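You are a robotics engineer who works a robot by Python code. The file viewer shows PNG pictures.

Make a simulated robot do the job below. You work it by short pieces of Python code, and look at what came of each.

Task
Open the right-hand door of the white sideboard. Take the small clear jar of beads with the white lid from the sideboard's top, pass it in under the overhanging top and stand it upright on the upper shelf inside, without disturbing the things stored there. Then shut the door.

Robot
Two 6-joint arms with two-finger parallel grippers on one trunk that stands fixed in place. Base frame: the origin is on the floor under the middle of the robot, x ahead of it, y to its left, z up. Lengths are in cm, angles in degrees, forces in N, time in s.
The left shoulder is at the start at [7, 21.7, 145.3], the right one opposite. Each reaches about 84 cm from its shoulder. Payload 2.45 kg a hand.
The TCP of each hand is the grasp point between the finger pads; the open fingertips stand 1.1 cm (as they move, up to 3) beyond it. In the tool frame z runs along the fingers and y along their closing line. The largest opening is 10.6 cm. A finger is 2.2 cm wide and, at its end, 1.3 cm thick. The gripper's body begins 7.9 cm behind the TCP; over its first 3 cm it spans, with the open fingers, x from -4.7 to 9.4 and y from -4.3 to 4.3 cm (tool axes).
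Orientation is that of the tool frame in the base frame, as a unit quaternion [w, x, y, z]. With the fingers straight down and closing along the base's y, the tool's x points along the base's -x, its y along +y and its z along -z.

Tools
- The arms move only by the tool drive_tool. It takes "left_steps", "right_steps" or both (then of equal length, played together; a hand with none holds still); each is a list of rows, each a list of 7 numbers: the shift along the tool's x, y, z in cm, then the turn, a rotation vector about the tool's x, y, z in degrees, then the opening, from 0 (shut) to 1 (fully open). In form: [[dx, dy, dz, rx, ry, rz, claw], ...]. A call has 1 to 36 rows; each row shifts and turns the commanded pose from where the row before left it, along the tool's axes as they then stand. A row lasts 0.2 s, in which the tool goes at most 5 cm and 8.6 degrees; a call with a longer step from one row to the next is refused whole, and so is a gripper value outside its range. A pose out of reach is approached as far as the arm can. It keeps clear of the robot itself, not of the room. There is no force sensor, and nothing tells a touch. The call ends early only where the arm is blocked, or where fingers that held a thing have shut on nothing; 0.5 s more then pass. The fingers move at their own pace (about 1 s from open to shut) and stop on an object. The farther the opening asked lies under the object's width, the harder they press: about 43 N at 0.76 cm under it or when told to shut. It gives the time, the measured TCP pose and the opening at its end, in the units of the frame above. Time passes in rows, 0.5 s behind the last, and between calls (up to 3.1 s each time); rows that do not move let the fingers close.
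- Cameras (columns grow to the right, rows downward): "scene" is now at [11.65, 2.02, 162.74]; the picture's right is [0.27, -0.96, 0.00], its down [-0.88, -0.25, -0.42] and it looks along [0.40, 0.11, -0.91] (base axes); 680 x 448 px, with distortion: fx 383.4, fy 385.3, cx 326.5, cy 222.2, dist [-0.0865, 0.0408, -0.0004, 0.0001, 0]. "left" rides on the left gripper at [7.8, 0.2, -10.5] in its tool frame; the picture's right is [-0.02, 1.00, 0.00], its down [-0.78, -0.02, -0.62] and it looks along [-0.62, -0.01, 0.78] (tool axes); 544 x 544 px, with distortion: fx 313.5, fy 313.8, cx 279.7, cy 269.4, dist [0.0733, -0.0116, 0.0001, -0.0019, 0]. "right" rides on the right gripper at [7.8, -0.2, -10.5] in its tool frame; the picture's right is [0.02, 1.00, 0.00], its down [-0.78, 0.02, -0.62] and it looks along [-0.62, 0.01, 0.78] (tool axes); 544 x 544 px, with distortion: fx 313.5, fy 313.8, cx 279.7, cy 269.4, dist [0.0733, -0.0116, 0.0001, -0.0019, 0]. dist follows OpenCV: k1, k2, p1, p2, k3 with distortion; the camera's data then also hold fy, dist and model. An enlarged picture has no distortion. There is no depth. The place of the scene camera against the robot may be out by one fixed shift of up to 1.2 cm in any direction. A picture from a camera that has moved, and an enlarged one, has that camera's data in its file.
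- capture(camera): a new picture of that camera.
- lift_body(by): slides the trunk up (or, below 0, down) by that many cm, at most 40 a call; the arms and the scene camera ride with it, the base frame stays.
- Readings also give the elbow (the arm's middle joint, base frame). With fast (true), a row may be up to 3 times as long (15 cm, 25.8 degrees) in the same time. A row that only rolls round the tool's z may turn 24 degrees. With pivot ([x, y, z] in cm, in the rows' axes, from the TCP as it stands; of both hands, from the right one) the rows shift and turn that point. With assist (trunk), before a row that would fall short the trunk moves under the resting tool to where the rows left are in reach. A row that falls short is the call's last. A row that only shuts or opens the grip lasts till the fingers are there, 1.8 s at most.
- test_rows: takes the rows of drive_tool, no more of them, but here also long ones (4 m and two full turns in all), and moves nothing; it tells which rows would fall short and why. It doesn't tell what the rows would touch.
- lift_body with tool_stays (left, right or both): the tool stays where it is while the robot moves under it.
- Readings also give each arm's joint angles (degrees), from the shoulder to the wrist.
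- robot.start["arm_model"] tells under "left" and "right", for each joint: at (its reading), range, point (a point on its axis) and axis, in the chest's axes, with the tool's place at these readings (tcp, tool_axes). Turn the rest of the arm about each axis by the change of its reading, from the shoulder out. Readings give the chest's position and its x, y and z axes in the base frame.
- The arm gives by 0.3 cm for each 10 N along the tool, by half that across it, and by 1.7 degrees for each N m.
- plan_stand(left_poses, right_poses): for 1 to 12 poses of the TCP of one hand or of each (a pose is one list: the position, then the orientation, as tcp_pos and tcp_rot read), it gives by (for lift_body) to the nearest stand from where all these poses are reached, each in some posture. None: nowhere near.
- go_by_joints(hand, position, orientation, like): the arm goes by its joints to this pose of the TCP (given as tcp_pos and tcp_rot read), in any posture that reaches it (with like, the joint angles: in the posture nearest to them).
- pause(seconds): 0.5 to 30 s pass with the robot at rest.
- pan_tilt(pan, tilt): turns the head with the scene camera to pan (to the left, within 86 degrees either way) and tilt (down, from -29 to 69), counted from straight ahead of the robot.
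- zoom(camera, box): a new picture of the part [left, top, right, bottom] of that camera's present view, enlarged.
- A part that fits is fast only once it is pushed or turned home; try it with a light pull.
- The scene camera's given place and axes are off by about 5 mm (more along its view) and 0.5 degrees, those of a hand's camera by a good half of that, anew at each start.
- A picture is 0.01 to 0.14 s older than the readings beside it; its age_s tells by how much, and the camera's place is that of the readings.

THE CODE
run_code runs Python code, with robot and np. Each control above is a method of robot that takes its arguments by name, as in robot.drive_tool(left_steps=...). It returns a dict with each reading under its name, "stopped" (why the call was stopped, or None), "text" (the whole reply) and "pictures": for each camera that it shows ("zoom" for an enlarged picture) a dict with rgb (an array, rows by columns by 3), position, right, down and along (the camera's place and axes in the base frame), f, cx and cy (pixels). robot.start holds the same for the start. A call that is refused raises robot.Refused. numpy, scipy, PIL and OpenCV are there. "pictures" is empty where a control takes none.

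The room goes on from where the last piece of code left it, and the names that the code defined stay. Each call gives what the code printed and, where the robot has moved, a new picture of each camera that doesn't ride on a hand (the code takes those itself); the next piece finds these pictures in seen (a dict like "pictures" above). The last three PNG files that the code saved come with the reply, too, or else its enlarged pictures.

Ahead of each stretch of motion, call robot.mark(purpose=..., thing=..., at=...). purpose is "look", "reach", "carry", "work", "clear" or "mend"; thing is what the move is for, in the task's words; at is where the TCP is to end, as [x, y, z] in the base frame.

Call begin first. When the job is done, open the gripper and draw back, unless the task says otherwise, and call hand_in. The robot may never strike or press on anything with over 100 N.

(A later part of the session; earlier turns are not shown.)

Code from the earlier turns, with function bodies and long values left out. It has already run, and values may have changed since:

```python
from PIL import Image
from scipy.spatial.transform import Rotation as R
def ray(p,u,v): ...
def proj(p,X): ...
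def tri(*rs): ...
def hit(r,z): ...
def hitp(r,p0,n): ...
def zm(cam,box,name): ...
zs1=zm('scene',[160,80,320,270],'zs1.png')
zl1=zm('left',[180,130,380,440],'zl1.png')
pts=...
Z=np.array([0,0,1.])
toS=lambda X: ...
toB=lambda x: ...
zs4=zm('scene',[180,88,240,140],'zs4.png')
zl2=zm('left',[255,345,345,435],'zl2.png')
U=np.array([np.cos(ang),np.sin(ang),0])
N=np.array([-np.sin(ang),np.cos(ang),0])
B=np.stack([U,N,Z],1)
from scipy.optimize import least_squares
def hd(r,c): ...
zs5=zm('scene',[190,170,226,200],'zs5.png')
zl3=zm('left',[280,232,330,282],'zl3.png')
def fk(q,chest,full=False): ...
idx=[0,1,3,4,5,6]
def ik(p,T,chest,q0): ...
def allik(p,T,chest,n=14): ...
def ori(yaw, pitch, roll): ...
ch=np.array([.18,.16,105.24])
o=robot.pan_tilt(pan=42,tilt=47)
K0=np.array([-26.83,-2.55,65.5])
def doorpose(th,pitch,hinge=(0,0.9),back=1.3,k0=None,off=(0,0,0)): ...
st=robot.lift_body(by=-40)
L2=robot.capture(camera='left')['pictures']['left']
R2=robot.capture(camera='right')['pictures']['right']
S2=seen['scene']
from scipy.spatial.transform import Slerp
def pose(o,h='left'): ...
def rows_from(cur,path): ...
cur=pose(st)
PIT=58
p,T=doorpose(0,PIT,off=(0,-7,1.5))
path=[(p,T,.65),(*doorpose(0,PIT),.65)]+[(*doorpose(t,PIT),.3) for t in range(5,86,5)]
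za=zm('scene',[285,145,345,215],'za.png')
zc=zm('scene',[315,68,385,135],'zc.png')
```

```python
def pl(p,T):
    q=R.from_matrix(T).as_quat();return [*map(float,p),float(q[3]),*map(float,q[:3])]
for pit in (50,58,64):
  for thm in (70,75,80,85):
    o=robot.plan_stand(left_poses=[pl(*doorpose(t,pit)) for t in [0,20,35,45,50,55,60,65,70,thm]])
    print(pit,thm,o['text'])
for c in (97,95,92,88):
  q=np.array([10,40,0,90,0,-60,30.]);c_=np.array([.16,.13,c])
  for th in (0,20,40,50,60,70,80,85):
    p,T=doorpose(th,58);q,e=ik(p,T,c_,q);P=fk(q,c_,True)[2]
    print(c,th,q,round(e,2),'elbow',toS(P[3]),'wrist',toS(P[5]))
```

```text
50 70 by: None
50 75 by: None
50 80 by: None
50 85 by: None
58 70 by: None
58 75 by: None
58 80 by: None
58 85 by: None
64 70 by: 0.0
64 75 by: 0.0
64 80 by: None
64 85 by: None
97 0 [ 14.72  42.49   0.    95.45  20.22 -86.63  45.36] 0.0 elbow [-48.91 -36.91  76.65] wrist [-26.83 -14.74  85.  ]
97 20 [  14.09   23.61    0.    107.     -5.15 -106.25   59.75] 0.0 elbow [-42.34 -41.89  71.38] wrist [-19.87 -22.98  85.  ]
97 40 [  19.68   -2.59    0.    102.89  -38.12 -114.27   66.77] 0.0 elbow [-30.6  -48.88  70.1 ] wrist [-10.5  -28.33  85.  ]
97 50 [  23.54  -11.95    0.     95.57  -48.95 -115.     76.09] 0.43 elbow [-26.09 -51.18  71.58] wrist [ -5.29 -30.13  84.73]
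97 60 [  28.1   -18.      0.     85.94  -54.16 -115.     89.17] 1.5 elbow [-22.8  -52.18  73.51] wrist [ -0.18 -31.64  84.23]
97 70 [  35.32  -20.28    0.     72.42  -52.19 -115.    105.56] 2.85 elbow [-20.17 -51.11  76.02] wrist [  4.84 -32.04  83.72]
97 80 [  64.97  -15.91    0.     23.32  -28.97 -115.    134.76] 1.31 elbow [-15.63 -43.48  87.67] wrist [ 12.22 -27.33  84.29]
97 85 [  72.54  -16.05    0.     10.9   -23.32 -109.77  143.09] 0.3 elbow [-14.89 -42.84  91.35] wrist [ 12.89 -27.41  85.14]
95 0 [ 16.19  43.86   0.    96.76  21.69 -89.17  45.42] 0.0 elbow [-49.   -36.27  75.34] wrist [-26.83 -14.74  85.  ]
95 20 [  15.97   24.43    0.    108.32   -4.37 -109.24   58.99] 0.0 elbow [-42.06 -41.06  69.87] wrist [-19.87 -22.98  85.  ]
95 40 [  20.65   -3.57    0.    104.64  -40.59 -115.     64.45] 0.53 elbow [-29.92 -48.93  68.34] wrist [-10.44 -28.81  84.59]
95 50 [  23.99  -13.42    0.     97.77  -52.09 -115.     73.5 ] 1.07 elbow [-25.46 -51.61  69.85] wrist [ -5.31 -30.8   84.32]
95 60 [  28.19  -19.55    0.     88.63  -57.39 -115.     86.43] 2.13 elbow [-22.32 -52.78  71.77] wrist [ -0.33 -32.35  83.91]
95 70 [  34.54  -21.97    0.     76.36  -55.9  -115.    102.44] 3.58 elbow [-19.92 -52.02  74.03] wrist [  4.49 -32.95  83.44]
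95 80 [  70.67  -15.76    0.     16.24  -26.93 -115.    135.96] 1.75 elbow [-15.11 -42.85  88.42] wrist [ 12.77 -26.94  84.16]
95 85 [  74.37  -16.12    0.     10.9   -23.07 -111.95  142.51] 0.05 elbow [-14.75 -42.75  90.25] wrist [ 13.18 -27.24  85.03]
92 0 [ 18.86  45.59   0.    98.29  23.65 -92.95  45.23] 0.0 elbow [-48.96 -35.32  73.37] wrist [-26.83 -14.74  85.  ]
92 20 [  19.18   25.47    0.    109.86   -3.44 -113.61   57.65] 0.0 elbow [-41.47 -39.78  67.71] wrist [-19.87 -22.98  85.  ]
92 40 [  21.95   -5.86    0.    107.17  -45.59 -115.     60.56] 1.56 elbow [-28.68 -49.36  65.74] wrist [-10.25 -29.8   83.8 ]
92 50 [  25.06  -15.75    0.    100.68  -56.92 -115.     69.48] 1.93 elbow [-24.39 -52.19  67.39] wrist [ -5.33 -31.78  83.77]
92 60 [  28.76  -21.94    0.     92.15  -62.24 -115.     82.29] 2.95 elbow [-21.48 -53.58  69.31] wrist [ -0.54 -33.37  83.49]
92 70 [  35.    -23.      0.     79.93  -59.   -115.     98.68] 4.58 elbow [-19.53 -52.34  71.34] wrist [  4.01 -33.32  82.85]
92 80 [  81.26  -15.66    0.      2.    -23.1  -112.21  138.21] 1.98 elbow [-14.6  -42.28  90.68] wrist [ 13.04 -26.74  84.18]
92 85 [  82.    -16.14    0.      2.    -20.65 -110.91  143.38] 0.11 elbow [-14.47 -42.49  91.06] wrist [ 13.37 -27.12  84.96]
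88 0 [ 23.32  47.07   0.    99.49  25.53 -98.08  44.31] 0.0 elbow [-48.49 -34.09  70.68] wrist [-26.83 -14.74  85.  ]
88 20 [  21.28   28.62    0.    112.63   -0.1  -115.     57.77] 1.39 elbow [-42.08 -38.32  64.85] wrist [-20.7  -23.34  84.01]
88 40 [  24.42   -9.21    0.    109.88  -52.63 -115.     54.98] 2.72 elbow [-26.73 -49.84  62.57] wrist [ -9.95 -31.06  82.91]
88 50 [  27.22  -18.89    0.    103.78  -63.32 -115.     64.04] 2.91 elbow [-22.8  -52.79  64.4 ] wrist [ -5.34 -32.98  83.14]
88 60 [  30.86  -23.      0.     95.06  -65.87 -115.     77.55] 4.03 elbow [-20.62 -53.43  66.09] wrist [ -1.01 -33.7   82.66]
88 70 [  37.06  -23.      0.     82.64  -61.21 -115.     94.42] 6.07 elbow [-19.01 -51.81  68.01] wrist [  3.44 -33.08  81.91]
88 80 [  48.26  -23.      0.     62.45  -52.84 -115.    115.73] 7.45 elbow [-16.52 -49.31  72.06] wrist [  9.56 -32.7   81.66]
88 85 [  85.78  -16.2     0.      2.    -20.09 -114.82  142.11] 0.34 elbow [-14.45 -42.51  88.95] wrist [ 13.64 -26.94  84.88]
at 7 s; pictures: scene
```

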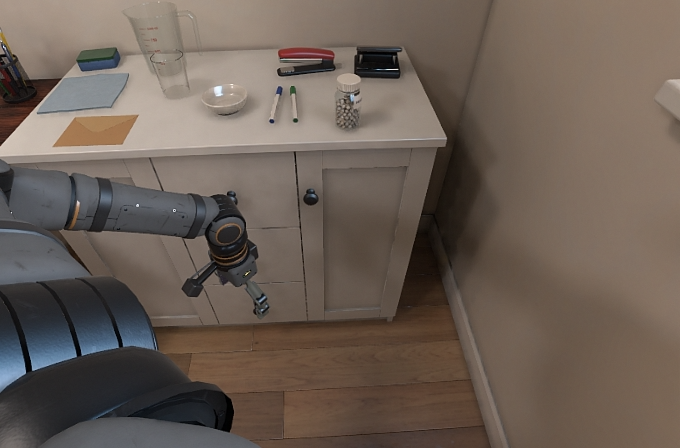

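```python
for p0,p1 in [(64,64),(66,66),(68,68),(64,70)]:
    path=[(*doorpose(0,p0,off=(0,-7,1.5)),.65),(*doorpose(0,p0),.65)]+[(*doorpose(t,np.interp(t,[10,50],[p0,p1])),.3) for t in range(5,91,5)]
    print(p0,p1,robot.test_rows(left_steps=rows_from(cur,path))['text'])
for pit in (64,68):
  q=np.array([10,40,0,90,0,-60,30.]);c_=np.array([.16,.13,105.14])
  for th in (0,20,40,50,55,60,65,70,75,80,85):
    p,T=doorpose(th,pit);q,e=ik(p,T,c_,q);P=fk(q,c_,True)[2]
    print(pit,th,q,round(e,2),'elbow',toS(P[3]),'wrist',toS(P[5]))
print(toS(tri(ray(za,313,346),ray(zl3,240,247))[0]),tri(ray(za,313,346),ray(zl3,240,247))[1])
print(toS(tri(ray(za,313,346),ray(zl3,240,247),ray(zs5,349,266))[0]))
# left camera with itself (40 cm vertical base)
for k,(a,b) in {'doorBL':((316,20),(316,203)),'doorBR':((207,130),(229,277)),'panelBL':((293,52),(298,235)),'drawer1':((342,151),(358,426))}.items():
    X,e=tri(ray(zl1,*a),ray(L2,*b));print(k,toS(X),np.round(e,2))
```

```text
64 64 left hand would fall short: row 14, 15, 16, 17, 18, 19, 20 (row 14: the arm would meet the robot's body; short by 0.9 cm and 2.0 degrees; the last pose is in reach with the trunk moved by -15.0 cm; with assist the robot looks for a place from which the rows are in reach)
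66 66 left hand would fall short: row 20 (row 20: the arm is stretched; short by 2.1 cm and 5.0 degrees; the last pose is in reach with the trunk moved by -10.0 cm; with assist the robot looks for a place from which the rows are in reach)
68 68 left hand would fall short: row 20 (row 20: the arm is stretched; short by 1.5 cm and 3.0 degrees; the last pose is in reach with the trunk moved by -5.0 cm; with assist the robot looks for a place from which the rows are in reach)
64 70 left hand would fall short: row 20 (row 20: the arm is stretched; short by 0.7 cm and 2.0 degrees; the last pose is in reach with the trunk moved by -5.0 cm; with assist the robot looks for a place from which the rows are in reach)
64 0 [ 15.43  36.16   0.    83.36  18.48 -80.26  40.68] 0.0 elbow [-46.53 -38.12  82.88] wrist [-26.83 -12.64  86.17]
64 20 [ 10.95  23.     0.    97.32  -0.27 -96.64  62.54] 0.0 elbow [-43.12 -43.09  78.91] wrist [-20.59 -21.    86.17]
64 40 [  15.08    1.84    0.     95.99  -25.15 -106.75   75.97] 0.0 elbow [-33.78 -48.83  77.29] wrist [-11.85 -26.72  86.17]
64 50 [  19.49   -6.54    0.     89.61  -34.01 -109.25   85.55] 0.0 elbow [-29.24 -50.43  78.35] wrist [ -6.88 -28.36  86.17]
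64 55 [  22.42   -9.6     0.     84.97  -36.58 -110.34   91.57] 0.0 elbow [-27.23 -50.63  79.23] wrist [ -4.3  -28.85  86.17]
64 60 [  25.92  -11.89    0.     79.31  -37.75 -111.34   98.39] 0.0 elbow [-25.37 -50.41  80.33] wrist [ -1.69 -29.11  86.17]
64 65 [  30.11  -13.47    0.     72.49  -37.49 -112.09  105.96] 0.0 elbow [-23.61 -49.78  81.68] wrist [  0.93 -29.14  86.17]
64 70 [  35.12  -14.43    0.     64.25  -35.82 -112.33  114.22] 0.0 elbow [-21.92 -48.76  83.36] wrist [  3.54 -28.95  86.17]
64 75 [  41.3   -14.87    0.     53.96  -32.75 -111.57  123.14] 0.0 elbow [-20.21 -47.35  85.58] wrist [  6.13 -28.53  86.17]
64 80 [  49.62  -14.85    0.     39.77  -28.21 -108.78  132.88] 0.0 elbow [-18.37 -45.48  88.86] wrist [  8.67 -27.88  86.17]
64 85 [ 65.84 -14.49   0.    10.9  -20.92 -98.14 144.74] 0.33 elbow [-15.92 -42.76  96.15] wrist [ 10.75 -27.25  86.33]
68 0 [ 18.53  36.04   0.    79.97  20.96 -83.13  38.3 ] 0.0 elbow [-45.65 -37.3   83.38] wrist [-26.83 -11.17  86.82]
68 20 [ 12.52  25.03   0.    95.63   5.33 -98.24  62.58] 0.0 elbow [-43.36 -41.97  79.57] wrist [-21.09 -19.62  86.82]
68 40 [  15.69    4.72    0.     96.24  -18.22 -108.57   77.15] 0.0 elbow [-34.65 -47.59  77.48] wrist [-12.8  -25.6   86.82]
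68 50 [  19.56   -4.08    0.     90.93  -27.55 -110.74   86.26] 0.0 elbow [-30.1  -49.48  78.25] wrist [ -8.   -27.42  86.82]
68 55 [  22.16   -7.47    0.     86.87  -30.58 -111.49   91.96] 0.0 elbow [-28.05 -49.9   79.02] wrist [ -5.5  -28.01  86.82]
68 60 [  25.29  -10.12    0.     81.83  -32.33 -112.07   98.43] 0.0 elbow [-26.15 -49.92  80.01] wrist [ -2.96 -28.38  86.82]
68 65 [  29.02  -12.05    0.     75.73  -32.75 -112.43  105.63] 0.0 elbow [-24.39 -49.54  81.22] wrist [ -0.4  -28.52  86.82]
68 70 [  33.47  -13.34    0.     68.4   -31.88 -112.38  113.46] 0.0 elbow [-22.7  -48.77  82.71] wrist [  2.16 -28.45  86.82]
68 75 [  38.85  -14.07    0.     59.45  -29.76 -111.59  121.87] 0.0 elbow [-21.05 -47.63  84.61] wrist [  4.71 -28.15  86.82]
68 80 [  45.66  -14.33    0.     47.91  -26.43 -109.46  130.81] 0.0 elbow [-19.36 -46.11  87.2 ] wrist [  7.23 -27.62  86.82]
68 85 [  55.99  -14.17    0.     29.87  -21.55 -104.03  140.66] 0.0 elbow [-17.39 -44.01  91.56] wrist [  9.69 -26.89  86.82]
[-26.81  -2.68  65.92] [0.3297658392433549, 0.3297658392433573]
[-26.79  -2.65  65.89]
doorBL [-30.78  -1.59  10.33] [0.24 0.24]
doorBR [-1.19 -1.07  7.94] [0.17 0.17]
panelBL [-26.14  -2.65  18.36] [0.15 0.15]
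drawer1 [-30.24  -0.93  54.45] [0.31 0.31]
at 7 s; pictures: scene
```

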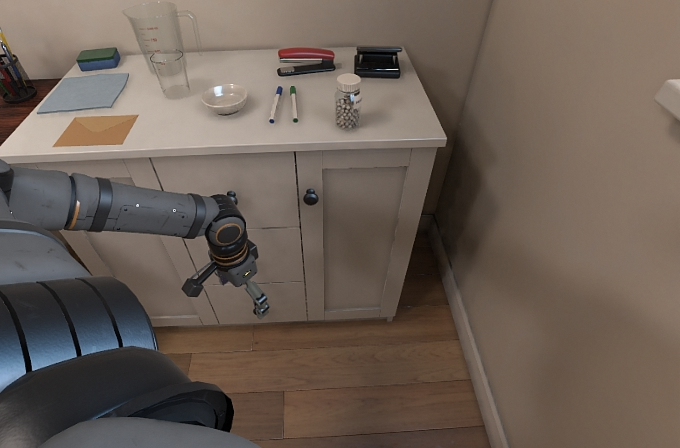

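```python
from scipy.interpolate import PchipInterpolator, CubicSpline
def ypr(T):
    z=T[:,2];y=T[:,1]
    h=np.cross(y,Z);h/=np.linalg.norm(h)
    yaw=np.degrees(np.arctan2(-h@U,h@N));pit=np.degrees(np.arctan2(-z[2],z@h))
    return np.array([yaw,pit,np.degrees(np.arcsin(y[2]))])
def ease(n): 
    t=np.arange(1,n+1)/n;return t*t*(3-2*t)
def seg(cur,p1,T1,n,g0,g1):
    p0,T0=cur;sl=Slerp([0,1],R.from_matrix([T0,T1]))
    return [(p0+(p1-p0)*e,sl(min(e,1)).as_matrix(),g0+(g1-g0)*e) for e in ease(n)]
def show(o):
    p,T=pose(o);print('t',o['t'],'stopped',o['stopped'],'S',toS(p),'ypr',ypr(T),'w',o['left_gripper_width'],'q',o['left_joint angles'],'chest',o['chest position'])
def drive(path,**kw):
    global cmd,st
    rows=rows_from(cmd,path)
    st=robot.drive_tool(left_steps=rows,**kw)
    cmd=(path[-1][0],path[-1][1]);show(st)
    p,T=pose(st);print('err S',(p-cmd[0])@B,'rot',R.from_matrix(T@cmd[1].T).as_rotvec(degrees=True)@B)
    if st['stopped']: print(st['text'])
    return st
def cap(cam,name):
    p=robot.capture(camera=cam)['pictures'][cam];Image.fromarray(p['rgb']).save(name);return p
cmd=pose(st)
K0=np.array([-26.8,-2.65,65.8])
p1,T1=doorpose(0,62,off=(0,-6,1.0))
path=seg(cmd,p1,T1,12,1,.65)
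path=[(a,b,1.0 if i<4 else .65) for i,(a,b,g) in enumerate(path)]
print(robot.test_rows(left_steps=rows_from(cmd,path))['text'])
robot.mark(purpose='reach',thing='knob of the right-hand door',at=list(map(float,doorpose(0,62)[0])))
drive(path)
L3=cap('left','l.png');print(proj(L3,toB(K0)))
```

```text
every row is in reach
t 9.9 stopped None S [-26.91  -9.41  67.94] ypr [ 0.15 61.93  0.06] w 6.87 q [2.9, 40.0, 0.0, 102.2, 18.8, -84.6, 51.5] chest [0.21, 0.08, 105.16]
err S [-0.11 -0.15 -0.01] rot [0.07 0.06 0.15]
[[279.68 269.98]]
at 10 s; pictures: scene, l.png
```

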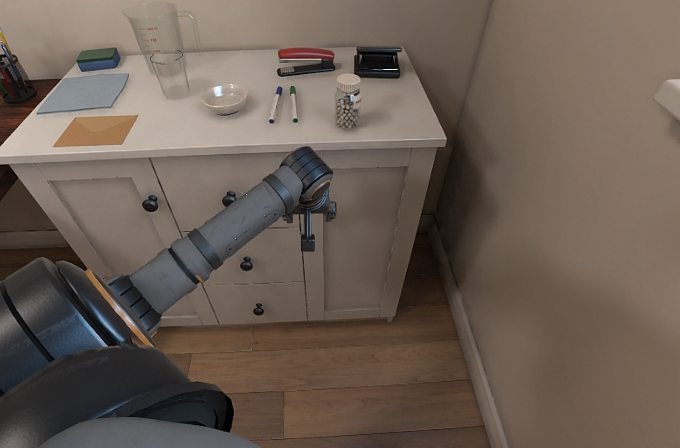

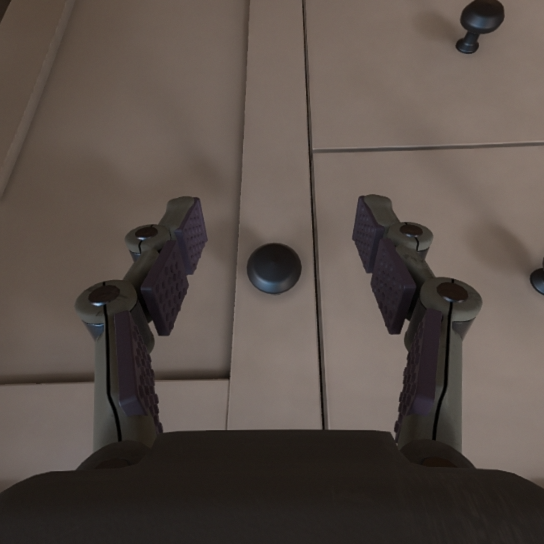

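```python
zl4=zm('left',[235,230,315,310],'zl4.png')
zl5=zm('left',[130,170,430,350],'zl5.png')
p,T=pose(st)
for nm,uv,sg in [('Ltip cam side',(197,198),-1),('Ltip far',(207,238),-1),('Lpad rear cam',(181,232),-1),('Lpad rear far',(193,274),-1),('Rtip cam',(360,196),1),('Rtip far',(353,236),1),('Rpad rear cam',(378,229),1),('Rpad rear far',(367,273),1),('L mid front',(173,241),-1),('L mid rear',(150,292),-1),('R mid front',(383,240),1),('R mid rear',(405,290),1)]:
    X=hitp(ray(L3,*uv),p+sg*T[:,1]*6.87/2,T[:,1]);print(nm,T.T@(X-p))
for rs in [(ray(L3,274,268),ray(zl3,240,247)),(ray(L3,274,268),ray(zs5,349,266)),(ray(L3,274,268),ray(zl3,240,247),ray(zs5,349,266),ray(za,313,346))]:
    X,e=tri(*rs);print(toS(X),np.round(e,2))
for rs in [(ray(L3,313,150),ray(L2,358,426)),(ray(L3,313,150),ray(zl1,342,151)),(ray(L3,229,379),ray(zl1,310,295))]:
    X,e=tri(*rs);print(toS(X),np.round(e,2))
```

```text
zl4.png (544, 544, 3) 2134.9 303.7 267.9
zl5.png (544, 544, 3) 577.4 270.8 288.9
Ltip cam side [ 1.77 -3.44  1.53]
Ltip far [-0.38 -3.44  1.81]
Lpad rear cam [ 1.8  -3.43 -1.18]
Lpad rear far [-0.2  -3.44 -1.05]
Rtip cam [1.55 3.43 1.9 ]
Rtip far [-0.55  3.44  2.04]
Rpad rear cam [ 1.75  3.43 -1.12]
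Rpad rear far [-0.41  3.43 -0.9 ]
L mid front [ 2.   -3.44 -2.05]
L mid rear [ 1.93 -3.43 -4.39]
R mid front [ 1.74  3.43 -1.81]
R mid rear [ 1.66  3.43 -4.18]
[-26.64  -2.63  65.51] [0.24 0.24]
[-26.61  -2.43  65.58] [0.18 0.18]
[-26.68  -2.48  65.64] [0.25 0.36 0.12 0.33]
[-29.7   -0.72  54.18] [0.05 0.05]
[-29.95   0.01  53.2 ] [0.22 0.22]
[-23.76  -0.3   72.02] [0.24 0.24]
at 10 s; pictures: zl4.png, zl5.png
```

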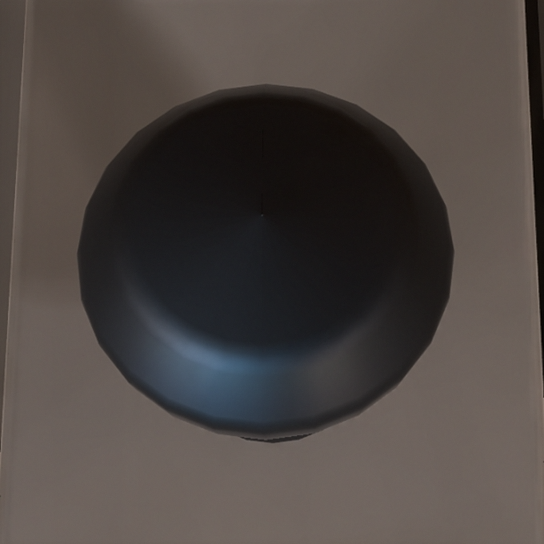

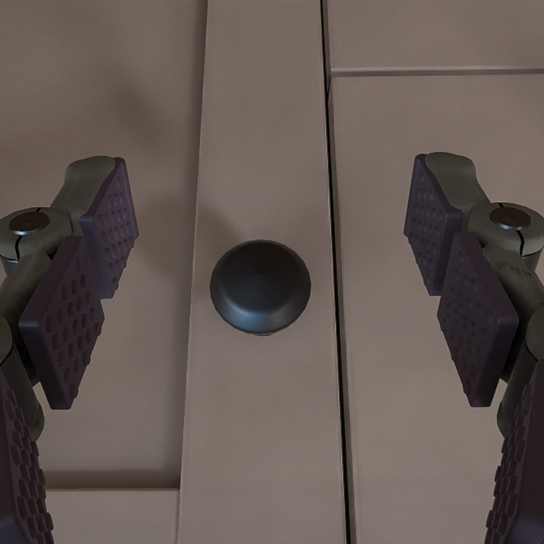

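```python
K0=np.array([-26.55,-2.55,65.55])
p1,T1=doorpose(0,62,back=1.4)
path=seg(cmd,p1,T1,6,.65,.65)
robot.mark(purpose='reach',thing='knob of the right-hand door',at=list(map(float,p1)))
drive(path+[(p1,T1,.25)])
L4=cap('left','l.png');print(proj(L4,toB(K0)))
zb0=zm('scene',[390,125,460,185],'zb0.png')
zd0=zm('scene',[350,280,420,335],'zd0.png')
```

```text
t 12.6 stopped None S [-26.5   -3.58  66.81] ypr [ 0.12 62.22 -0.06] w 3.36 q [13.4, 36.4, 0.0, 86.6, 17.1, -79.8, 42.7] chest [0.24, 0.12, 105.18]
err S [ 0.05 -0.37  0.02] rot [-0.22 -0.06  0.12]
[[280.66 242.27]]
zb0.png (449, 680, 3) 2824.6 -393.8 722.6
zd0.png (449, 680, 3) 3072.5 -133.8 -461.8
at 13 s; pictures: scene, l.png, zb0.png, zd0.png
```

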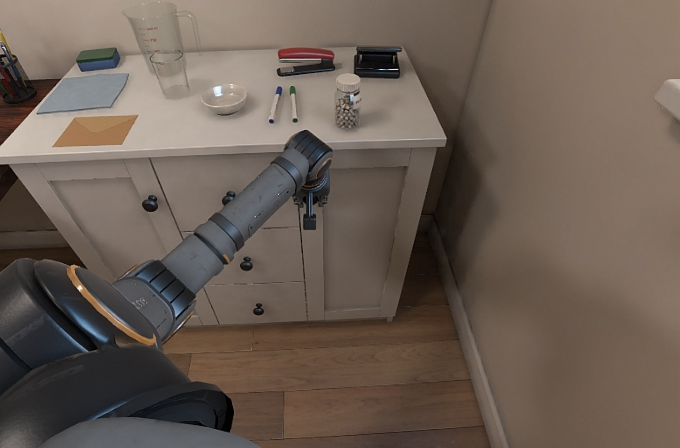

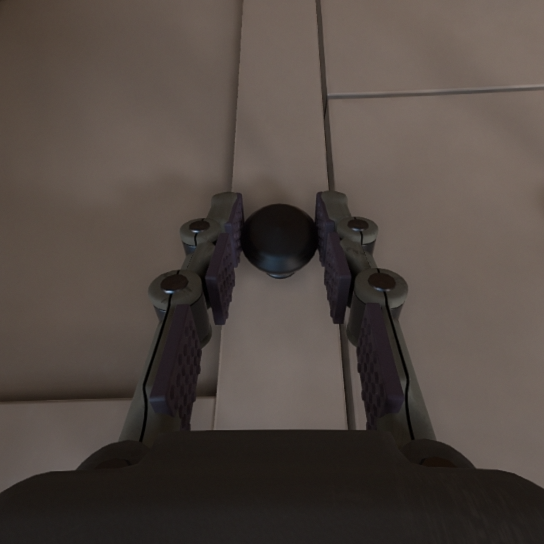

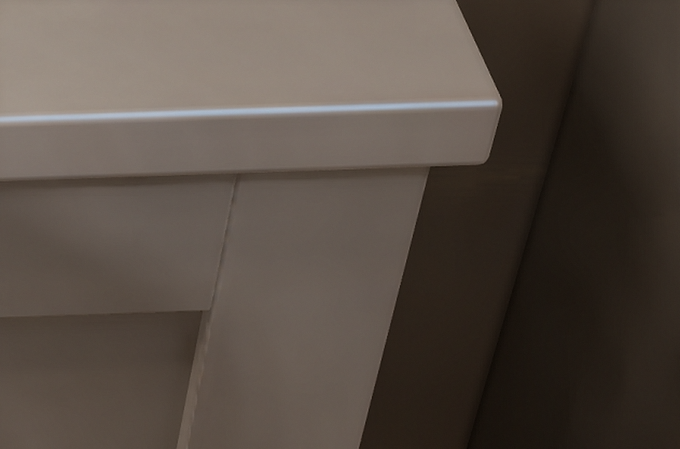

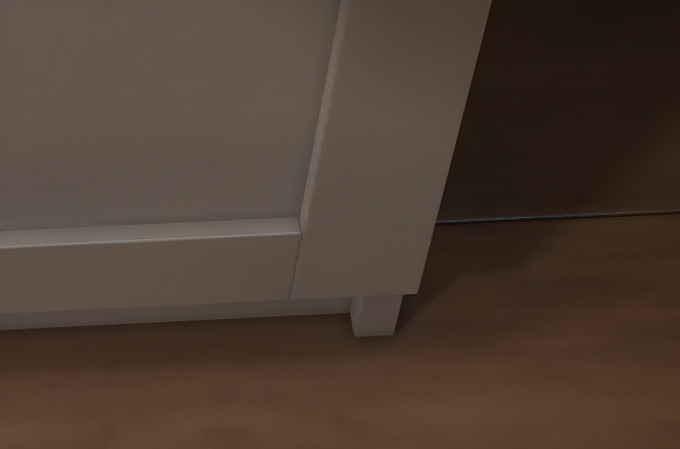

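```python
for rs in [(ray(L3,274,268),ray(L4,279.5,238)),(ray(L3,229,379),ray(L4,215,397)),(ray(L3,313,150),ray(L4,329,96))]:
    X,e=tri(*rs);print(toS(X),np.round(e,2))
HG=(0.0,0.6)
pitf=lambda t:np.interp(t,[3,45],[62,68])
path=[(*doorpose(t,pitf(t),hinge=HG,back=1.4),.25) for t in 22*ease(10)]
print(robot.test_rows(left_steps=rows_from(cmd,path))['text'])
robot.mark(purpose='work',thing='right-hand door',at=list(map(float,doorpose(80,68,hinge=HG,back=1.4)[0])))
drive(path)
L5=cap('left','l.png')
zb1=zm('scene',[390,125,460,185],'zb1.png')
zd1=zm('scene',[350,280,420,335],'zd1.png')
```

```text
[-26.52  -4.87  66.63] [0.01 0.01]
[-23.19   1.64  71.95] [0.04 0.04]
[-29.6   -1.56  54.94] [0.02 0.02]
every row is in reach
t 14.8 stopped None S [-23.27 -13.27  66.87] ypr [22.46 64.16  0.05] w 3.36 q [10.8, 20.8, 0.0, 99.1, -2.9, -99.2, 64.4] chest [0.09, 0.06, 105.14]
err S [-0.06 -0.45  0.05] rot [0.49 0.25 0.46]
zb1.png (449, 680, 3) 2824.6 -393.8 722.6
zd1.png (449, 680, 3) 3072.5 -133.8 -461.8
at 15 s; pictures: scene, l.png, zb1.png, zd1.png
```

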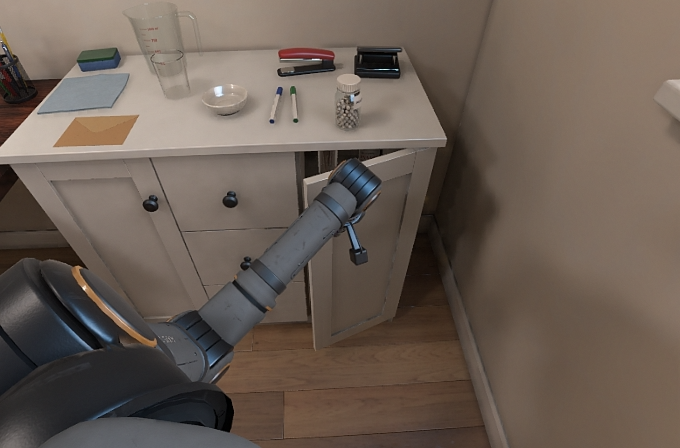

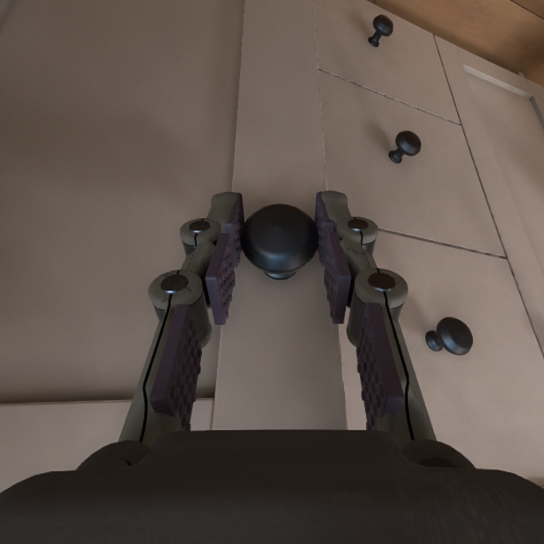

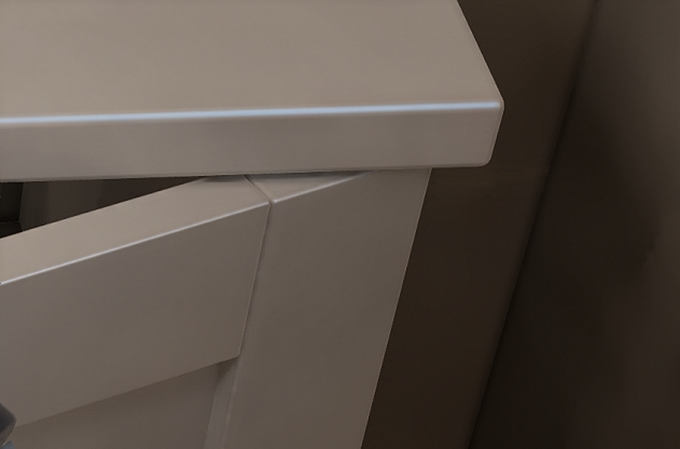

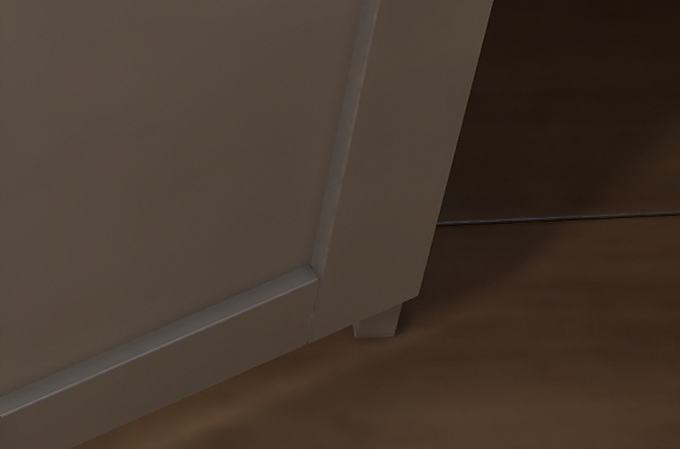

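```python
HG=(0.05,-0.2)
path=[(*doorpose(t,pitf(t),hinge=HG,back=1.4),.25) for t in 22.5+57.5*ease(18)]
tt=robot.test_rows(left_steps=rows_from(cmd,path))['text'];print(tt)
if tt.startswith('every'):
    drive(path)
    L6=cap('left','l.png')
    ze=zm('scene',[280,135,460,335],'ze.png')
```

```text
left hand would fall short: row 12, 13, 14, 15, 16, 17 (row 12: the arm would meet the robot's body; short by 0.5 cm and 1.0 degrees; another posture of the arm reaches the last pose; with assist the robot looks for a place from which the rows are in reach)
at 15 s; pictures: scene
```

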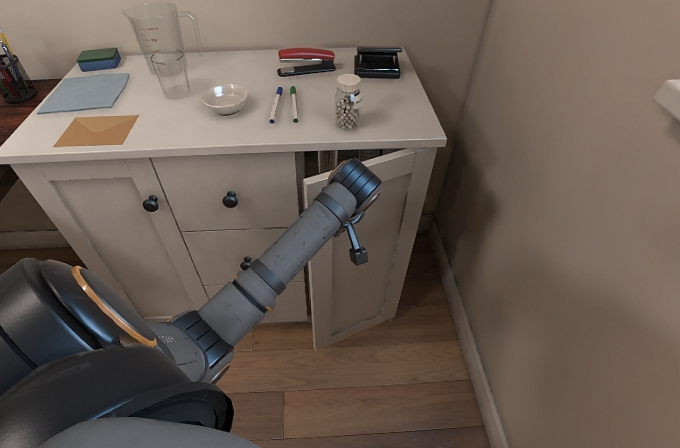

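```python
def doorpose2(th,pitch,lead=0,back=1.4,off=(0,0,0)):
    h=np.array([*HG,0]);Rz=R.from_euler('z',th,degrees=True).as_matrix()
    k=h+Rz@(K0+np.array(off)-h);T=ori(th+lead,pitch,0)
    return toB(k)-back*T[:,2],T
for pe in (69,70,71,72):
  for lead in (0,3,6):
    path=[(*doorpose2(t,np.interp(t,[22,58],[64.7,pe]),np.interp(t,[22,58],[0,lead])),.25) for t in 22.5+57.5*ease(18)]
    print(pe,lead,robot.test_rows(left_steps=rows_from(cmd,path))['text'][:150])
```

```text
69 0 left hand would fall short: row 13, 14, 15 (row 13: the arm would meet the robot's body; short by 1.2 cm and 3.0 degrees; another posture of the arm r
69 3 every row is in reach
69 6 every row is in reach
70 0 every row is in reach
70 3 every row is in reach
70 6 every row is in reach
71 0 every row is in reach
71 3 every row is in reach
71 6 every row is in reach
72 0 every row is in reach
72 3 every row is in reach
72 6 every row is in reach
at 15 s; pictures: scene
```

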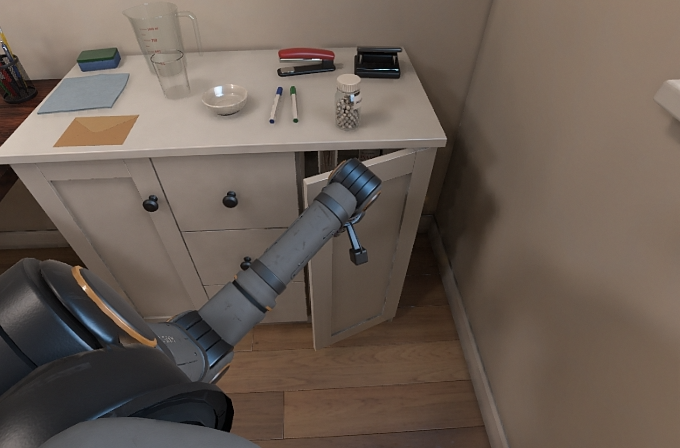

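```python
pf=lambda t:np.interp(t,[3,22,58],[62,64.7,70]); lf=lambda t:np.interp(t,[22,58],[0,3])
path=[(*doorpose2(t,pf(t),lf(t)),.25) for t in 22.5+57.5*ease(18)]
robot.mark(purpose='work',thing='right-hand door',at=list(map(float,path[-1][0])))
drive(path)
L6=cap('left','l.png')
ze=zm('scene',[280,135,460,335],'ze.png')
```

```text
t 18.7 stopped None S [ -1.75 -27.11  66.98] ypr [82.29 69.64 -0.8 ] w 3.46 q [40.2, -15.0, 0.0, 58.4, -27.5, -112.5, 130.6] chest [0.23, -0.09, 105.19]
err S [ 0.03 -0.24  0.11] rot [ 0.84  0.25 -0.71]
ze.png (449, 680, 3) 851.9 241.2 195.2
at 19 s; pictures: scene, l.png, ze.png
```

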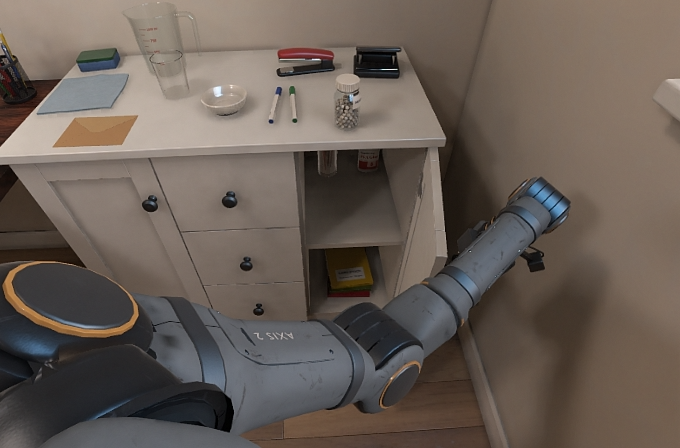

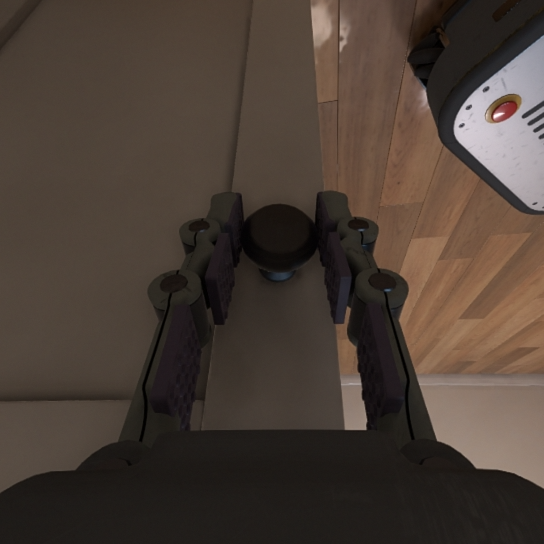

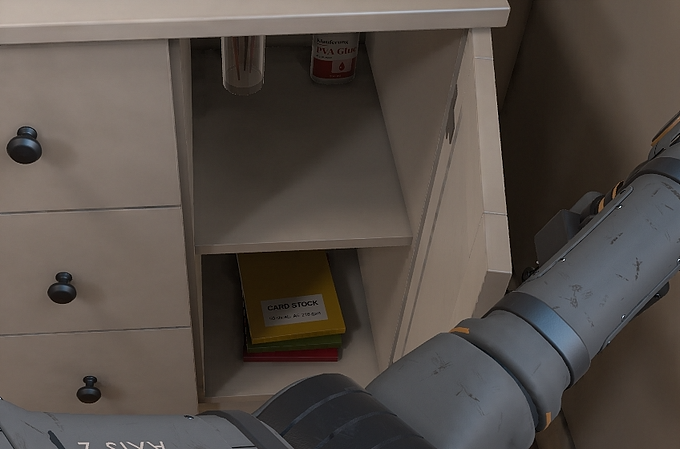

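```python
S3=seen['scene'];st_open=st
for n_ in (1.7,2.5,4): print(n_,[toS(hitp(ray(ze,*uv),toB([0,n_,0]),N)) for uv in [(195,246),(412,237),(195,254)]])
print('items',[toS(hit(ray(ze,*uv),44.5)) for uv in [(243,95),(333,84)]])
print('door top corners',[toS(hit(ray(ze,*uv),77.8)) for uv in [(488,270),(512,272)]])
def boxd(P,lo,hi):
    d=np.maximum(np.array(lo)-P,P-np.array(hi));return np.linalg.norm(np.maximum(d,0),axis=1)+np.minimum(d.max(1),0)
def handpts(w):
    a=[]
    for sg in (-1,1):
        for z,t in [(3,1.3),(1,1.5),(-1,2.3),(-3,2.3),(-5,3),(-7,3)]:
            for x in (-1.2,1.2):
                for y in (w/2,w/2+t): a.append([x,sg*y,z])
    for z in (-7.9,-9.5,-11,-13):
        for x in (-4.7,0,4.7):
            for y in (-4.3,0,4.3): a.append([x,y,z])
    for x,z in [(9.4,-7.9),(11.5,-11),(9,-15)]:
        for y in(-2.3,2.3): a.append([x,y,z])
    return np.array(a)
def clear(p,T,w,q,chest,th=80):
    P=toS(p+handpts(w)@T.T);r_=np.zeros(len(P))
    J=fk(q,chest,True)[2]
    A=toS(np.array([J[3]+(J[5]-J[3])*t for t in np.linspace(0,1,9)]+[p-17*T[:,2]]));P=np.r_[P,A];r_=np.r_[r_,[6]+[4.8]*7+[6.2,4.5]]
    Pd=(P-np.array([*HG,0]))@R.from_euler('z',th,degrees=True).as_matrix()
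    return dict(door=(boxd(Pd,[-30,0,6],[0,2,77.5])-r_).min(),knob=(boxd(Pd,[-28.3,-3.2,63.8],[-24.9,0,67.3])-r_).min(),top=(boxd(P,[-95,-1.5,77.5],[1.5,45,79.8])-r_).min(),sill=(boxd(P,[20,-150,96],[40,-19,104])-r_).min(),wall=(24.5-P[:,0]-r_).min(),jar=(boxd(P,[-21.3,1.7,79.5],[-15.9,7,90.8])-r_).min())
def spl(vias,n,ts=None):
    V=np.array(vias,float)
    if ts is None:
        d=np.sqrt((np.diff(V[:,:3],axis=0)**2).sum(1)+(0.45**2)*(np.diff(V[:,3:5],axis=0)**2).sum(1));ts=np.r_[0,np.cumsum(d)]/d.sum()
    f=PchipInterpolator(ts,V)
    t=(np.arange(n)+.5)/n;v=np.minimum(1,np.minimum(t,1-t)/.25);e=np.cumsum(v)/v.sum()
    return [(toB(x[:3]),ori(x[3],x[4],0),float(np.clip(x[5],0,1))) for x in f(e)]
def check(path,th=80,chest=None,q=None):
    q=np.array(st['left_joint angles']) if q is None else q;c_=np.array(st['chest position']) if chest is None else chest
    for p,T,g in path:
        q,e=ik(p,T,c_,q);print(toS(p).round(1),ypr(T)[:2].round(0),q[idx].round(0),round(e,1),{k:round(float(v),1) for k,v in clear(p,T,g*10.6,q,c_,th).items() if v<6})
    return q
v0=[*toS(cmd[0]),83,70,.6]
vias=[v0,[3.8,-27.3,71,76,85,.6],[4.5,-24,80,38,80,.6],[-3,-18,87,5,58,.8],[-20.3,-7,88,-10,35,.9]]
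path=spl(vias,22);check(path)
print(robot.test_rows(left_steps=rows_from(cmd,path))['text'])
```

```text
1.7 [array([-28.42,   1.7 ,  45.06]), array([-1.84,  1.7 , 45.16]), array([-28.49,   1.7 ,  43.52])]
2.5 [array([-28.45,   2.5 ,  44.09]), array([-1.55,  2.5 , 44.2 ]), array([-28.52,   2.5 ,  42.53])]
4 [array([-28.51,   4.  ,  42.27]), array([-1.  ,  4.  , 42.38]), array([-28.58,   4.  ,  40.68])]
items [array([-21.15,  30.16,  44.5 ]), array([-7.81, 31.96, 44.5 ])]
door top corners [array([ -6.87, -28.56,  77.8 ]), array([ -5.23, -28.82,  77.8 ])]
[ -1.5 -26.9  67. ] [83. 71.] [  41.  -14.   57.  -25. -112.  131.] 0.0 {'door': 0.8, 'knob': 1.4}
[ -0.6 -27.   67.5] [82. 73.] [  41.  -14.   58.  -23. -111.  131.] 0.0 {'door': 1.6, 'knob': 1.5}
[  0.9 -27.2  68.3] [81. 78.] [  41.  -14.   60.  -20. -110.  131.] 0.0 {'door': 2.6, 'knob': 1.5}
[  2.7 -27.3  69.5] [79. 82.] [  42.  -15.   62.  -17. -109.  129.] 0.0 {'door': 3.7, 'knob': 2.7}
[  3.8 -27.3  71.1] [76. 85.] [  43.  -15.   63.  -15. -110.  126.] 0.0 {'door': 4.5, 'knob': 3.7}
[  4.1 -27.   73.1] [69. 85.] [  45.  -15.   63.  -16. -112.  120.] 0.0 {'door': 5.6, 'knob': 4.5}
[  4.3 -26.3  75.3] [60. 84.] [  47.  -15.   63.  -17. -113.  110.] 0.0 {'door': 5.8, 'knob': 5.8}
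[  4.4 -25.3  77.5] [50. 82.] [  50.  -15.   62.  -19. -114.   99.] 0.0 {'door': 5.1}
[  4.5 -24.3  79.5] [40. 81.] [  52.  -15.   62.  -20. -115.   88.] 0.0 {'door': 4.4}
[  4.2 -23.3  81.3] [32. 78.] [  53.  -15.   63.  -23. -115.   79.] 0.2 {'door': 3.7}
[  3.1 -22.2  83.1] [24. 74.] [  52.  -16.   68.  -29. -115.   67.] 0.3 {'door': 3.6}
[  1.3 -20.9  84.9] [17. 69.] [  49.  -16.   76.  -34. -115.   55.] 0.0 {'door': 4.2}
[ -0.8 -19.5  86.3] [10. 63.] [  45.  -16.   85.  -38. -112.   44.] 0.0 {'door': 5.5}
[ -3. -18.  87.] [ 5. 58.] [  41.  -14.   92.  -40. -109.   36.] 0.0 {}
[ -5.4 -16.3  87.3] [ 1. 54.] [  37.  -11.   99.  -38. -106.   30.] 0.0 {}
[ -8.2 -14.4  87.6] [-3. 49.] [  33.   -5.  105.  -32. -103.   26.] 0.0 {}
[-11.5 -12.4  87.8] [-6. 45.] [  29.    4.  111.  -23. -100.   26.] 0.0 {}
[-14.5 -10.5  87.9] [-8. 41.] [ 24.  14. 114. -13. -98.  29.] 0.0 {}
[-17.  -9.  88.] [-9. 38.] [ 21.  24. 116.  -5. -94.  34.] 0.0 {}
[-18.8  -7.9  88. ] [-10.  37.] [ 17.  32. 117.   1. -91.  38.] 0.0 {'jar': 6.0}
[-19.9  -7.2  88. ] [-10.  35.] [ 15.  37. 118.   4. -88.  42.] 0.0 {'jar': 5.7}
[-20.3  -7.   88. ] [-10.  35.] [ 14.  39. 118.   6. -87.  43.] 0.0 {'jar': 5.7}
left hand would fall short: row 10, 11, 12 (row 10: joint 5 at its end (1 is at the shoulder); short by 0.8 cm and 3.0 degrees; another posture of the arm reaches the last pose; with assist the robot looks for a place from which the rows are in reach)
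at 19 s; pictures: scene
```

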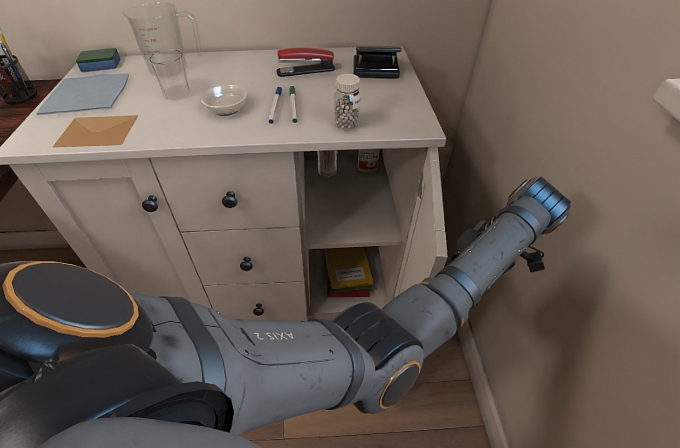

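```python
vias=[v0,[3.8,-26.8,71,73,85,.6],[4.8,-21.5,80,26,77,.6],[-3,-15.5,87,-3,55,.8],[-20.3,-7,88,-10,35,.9]]
VIA_OUT=vias
path=spl(vias,23);check(path)
path=[(cmd[0],cmd[1],.6)]+[(a,b,.6 if i<14 else .9) for i,(a,b,g) in enumerate(path)]
rw=np.array(rows_from(cmd,path));print(np.linalg.norm(rw[:,:3],axis=1).max(),np.linalg.norm(rw[:,3:6],axis=1).max())
tt=robot.test_rows(left_steps=rows_from(cmd,path))['text'];print(tt)
```

```text
[ -1.5 -26.9  67. ] [83. 71.] [  41.  -14.   57.  -25. -112.  131.] 0.0 {'door': 0.7, 'knob': 1.4}
[ -0.7 -26.9  67.5] [82. 73.] [  41.  -14.   58.  -24. -111.  131.] 0.0 {'door': 1.5, 'knob': 1.3}
[  0.6 -26.9  68.2] [80. 77.] [  42.  -14.   59.  -21. -110.  130.] 0.0 {'door': 2.4, 'knob': 1.1}
[  2.3 -26.8  69.3] [78. 81.] [  42.  -14.   61.  -18. -109.  128.] 0.0 {'door': 3.2, 'knob': 2.0}
[  3.6 -26.8  70.6] [74. 85.] [  43.  -14.   62.  -15. -109.  125.] 0.0 {'door': 4.0, 'knob': 3.2}
[  4.1 -26.6  72.2] [68. 85.] [  45.  -14.   62.  -15. -110.  119.] 0.0 {'door': 4.8, 'knob': 3.8}
[  4.3 -25.9  73.9] [60. 84.] [  47.  -14.   61.  -16. -111.  110.] 0.0 {'door': 5.8, 'knob': 4.5}
[  4.6 -24.9  75.6] [51. 83.] [  50.  -14.   60.  -18. -111.  100.] 0.0 {'door': 5.1, 'knob': 5.8}
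[  4.7 -23.6  77.3] [41. 81.] [  52.  -14.   59.  -19. -111.   89.] 0.0 {'door': 4.5}
[  4.8 -22.3  78.9] [31. 79.] [  53.  -14.   59.  -21. -111.   79.] 0.0 {'door': 4.0}
[  4.7 -21.1  80.5] [24. 76.] [  54.  -14.   60.  -23. -111.   70.] 0.0 {'door': 3.5}
[  3.8 -19.9  82.4] [16. 72.] [  53.  -14.   65.  -27. -111.   60.] 0.0 {'door': 3.2}
[  2.2 -18.7  84.3] [ 8. 67.] [  49.  -14.   74.  -31. -110.   48.] 0.0 {'door': 3.6}
[ -0.  -17.3  85.9] [ 2. 61.] [  45.  -13.   83.  -34. -108.   38.] 0.0 {'door': 5.1}
[ -2.4 -15.9  86.9] [-2. 56.] [  41.  -11.   91.  -34. -105.   31.] 0.0 {}
[ -4.8 -14.4  87.3] [-5. 52.] [  37.   -8.   98.  -32. -102.   27.] 0.0 {}
[ -7.9 -12.7  87.6] [-7. 48.] [  33.   -2.  104.  -27. -100.   25.] 0.0 {}
[-11.2 -11.1  87.8] [-8. 44.] [ 29.   6. 109. -19. -98.  26.] 0.0 {}
[-14.3  -9.7  87.9] [-9. 40.] [ 24.  16. 113. -11. -96.  29.] 0.0 {}
[-16.9  -8.5  88. ] [-10.  38.] [ 21.  25. 116.  -4. -93.  34.] 0.0 {}
[-18.7  -7.7  88. ] [-10.  36.] [ 17.  32. 117.   1. -90.  38.] 0.0 {'jar': 5.7}
[-19.9  -7.2  88. ] [-10.  35.] [ 15.  37. 118.   4. -88.  42.] 0.0 {'jar': 5.7}
[-20.3  -7.   88. ] [-10.  35.] [ 14.  39. 118.   6. -87.  43.] 0.0 {'jar': 5.7}
3.768250983896387 10.08694016479299
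every row is in reach
at 19 s; pictures: scene
```

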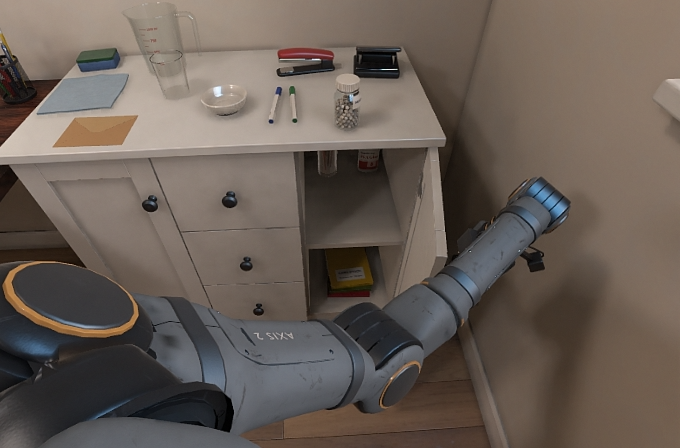

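```python
def ok(path,c=None):
    rw=np.array(rows_from(cmd if c is None else c,path));a,b=np.linalg.norm(rw[:,:3],axis=1).max(),np.linalg.norm(rw[:,3:6],axis=1).max()
    tt=robot.test_rows(left_steps=rw.tolist())['text'];print(len(rw),round(a,2),round(b,2),tt)
    return a<5 and b<8.6 and tt.startswith('every')
v1=[3.6,-27.3,70.5,76,84,.6]
path=[(cmd[0],cmd[1],.6)]+spl([v0,v1],5)
if ok(path):
    robot.mark(purpose='clear',thing='right-hand door',at=list(map(float,path[-1][0])))
    drive(path);L7=cap('left','l7.png');st7=st
    path=spl([v1]+vias[2:],24)
    path=[(a,b,.6 if i<14 else .9) for i,(a,b,g) in enumerate(path)]
    if not st['stopped'] and ok(path):
        robot.mark(purpose='reach',thing='small clear jar of beads',at=[65.1,48.6,86.1])
        drive(path);L8=cap('left','l8.png')
```

```text
6 1.71 4.12 every row is in reach
t 21.9 stopped None S [  3.52 -27.44  70.46] ypr [76.11 83.78 -0.03] w 6.3 q [42.4, -15.5, 0.0, 63.1, -17.2, -109.7, 126.4] chest [0.24, -0.07, 105.19]
err S [-0.08 -0.14 -0.04] rot [0.08 0.2  0.11]
24 3.22 7.59 every row is in reach
t 28.0 stopped None S [-20.27  -7.16  88.12] ypr [-9.94 35.09  0.03] w 9.5 q [14.3, 38.4, 0.0, 118.9, 4.7, -87.9, 42.6] chest [0.22, 0.08, 105.12]
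err S [ 0.03 -0.16  0.12] rot [-0.08  0.05  0.06]
at 28 s; pictures: scene, l7.png, l8.png
```

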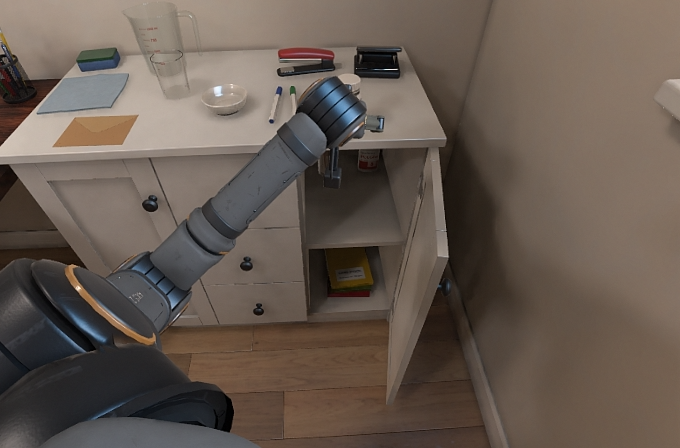

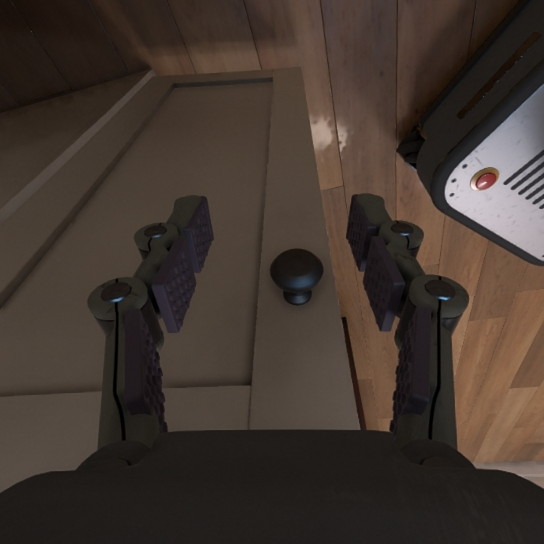

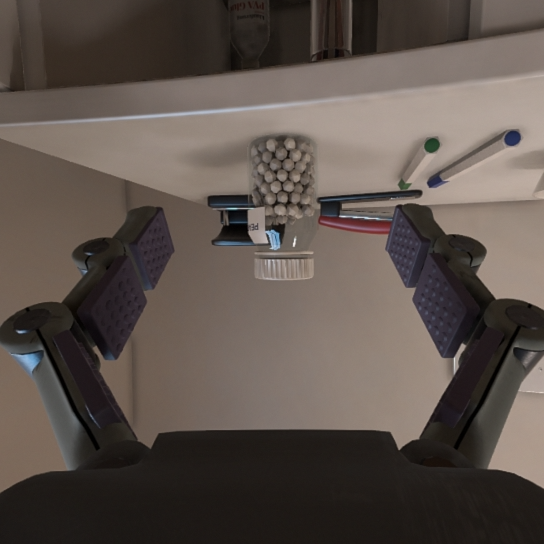

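```python
S4=seen['scene']
zl8=zm('left',[200,125,365,290],'zl8.png')
for k,a,b in [('green',(432,145),pts['green']),('blue',(512.5,138),pts['blue'])]:
    X,e=tri(ray(L8,*a),ray(zl1,*b[1]));print(k,toS(X),np.round(e,2))
    X,e=tri(ray(L8,*a),ray(zl1,*b[1]),ray(zs1,*b[0]));print(k,toS(X),np.round(e,2))
zf=zm('scene',[290,140,430,260],'zf.png')
```

```text
zl8.png (544, 544, 3) 1038.8 262.3 473.3
green [-29.28   5.93  80.13] [0.06 0.06]
green [-29.31   6.14  80.11] [0.11 0.15 0.18]
blue [-34.34   5.91  80.21] [0.09 0.09]
blue [-34.37   6.07  80.21] [0.14 0.11 0.14]
zf.png (449, 680, 3) 1429.8 213.3 307.8
at 28 s; pictures: zl8.png, zf.png
```

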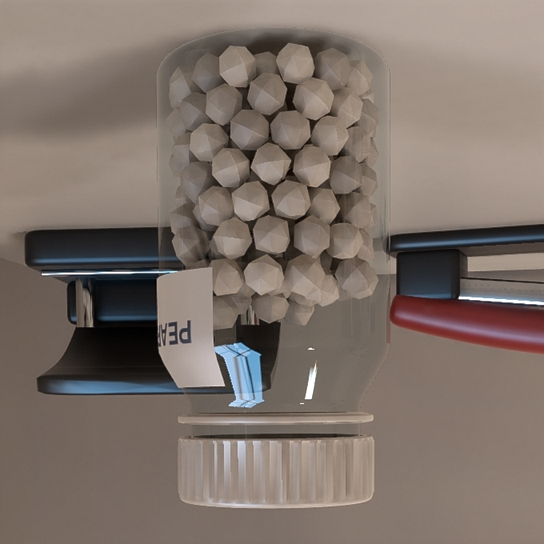

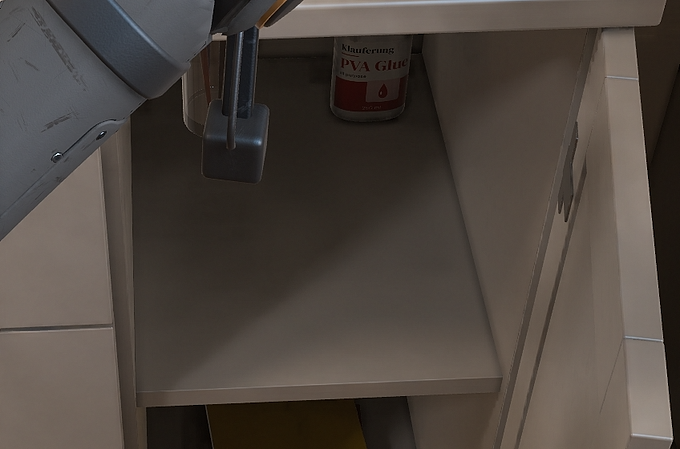

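```python
sil=[ray(zl8,157,90),ray(zl8,158,250),ray(zl8,391,90),ray(zl8,390,320),ray(zl2,167,150),ray(zl2,165,340),ray(zl2,379,150),ray(zl2,401,360)]
f=least_squares(lambda x:[hd(r_,x[:2])-x[2] for r_ in sil],[66,49,2.5]);print(f.x,f.fun,toS([*f.x[:2],0]))
sil+= [ray(zs4,220,235),ray(zs4,285,372),ray(zs4,412,238),ray(zs4,445,320),ray(zc,236,210),ray(zc,235,350),ray(zc,413,250),ray(zc,405,360)]
f2=least_squares(lambda x:[hd(r_,x[:2])-x[2] for r_ in sil],[66,49,2.5]);print(f2.x,f2.fun,toS([*f2.x[:2],0]))
c=f.x[:2]
def atr(r_,rad):
    o,d=r_;dh=np.linalg.norm(d[:2]);return o+d*(np.linalg.norm(c-o[:2])-rad)/dh
print('bottom front',atr(ray(zl8,274,27),2.3),'lid top front',atr(ray(zl8,276,507),2.2),'shoulder',atr(ray(zl8,390,335),0))
```

```text
[66.54 49.27  2.74] [-0.02  0.05  0.05 -0.03 -0.05  0.02 -0.01 -0.02] [-18.3    4.72   0.  ]
[66.23 49.23  2.68] [ 0.15  0.21 -0.07 -0.15 -0.05  0.03  0.06  0.04  0.09  0.06 -0.21 -0.17  0.01 -0.04  0.02  0.02] [-18.49   4.46   0.  ]
bottom front [64.62 48.01 79.42] lid top front [64.78 47.96 89.76] shoulder [64.87 51.41 85.88]
at 28 s; pictures: none, as the robot has not moved
```

```python
TJ=ori(-10,35,0)
JG=np.array([-18.33,4.65,84.4])
pg=toB(JG)-1.4*TJ[:,2]
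path=spl([[*toS(cmd[0]),-10,35,.9],[*(toS(pg)+[-.85,-4.8,.6]),-10,35,.9],[*toS(pg),-10,35,.9]],8)
path.append((pg,TJ,.45))
if ok(path):
    robot.mark(purpose='reach',thing='small clear jar of beads',at=list(map(float,pg)))
    drive(path);L9=cap('left','l9.png');st_grasp=st
```

```text
9 1.86 0.0 every row is in reach
t 31.4 stopped None S [-18.5    3.33  85.33] ypr [-9.97 34.89  0.13] w 5.34 q [27.5, 31.8, 0.0, 92.3, 2.0, -72.7, 32.5] chest [0.23, 0.09, 105.12]
err S [ 0.03 -0.2   0.13] rot [0.13 0.11 0.03]
at 31 s; pictures: scene, l9.png
```

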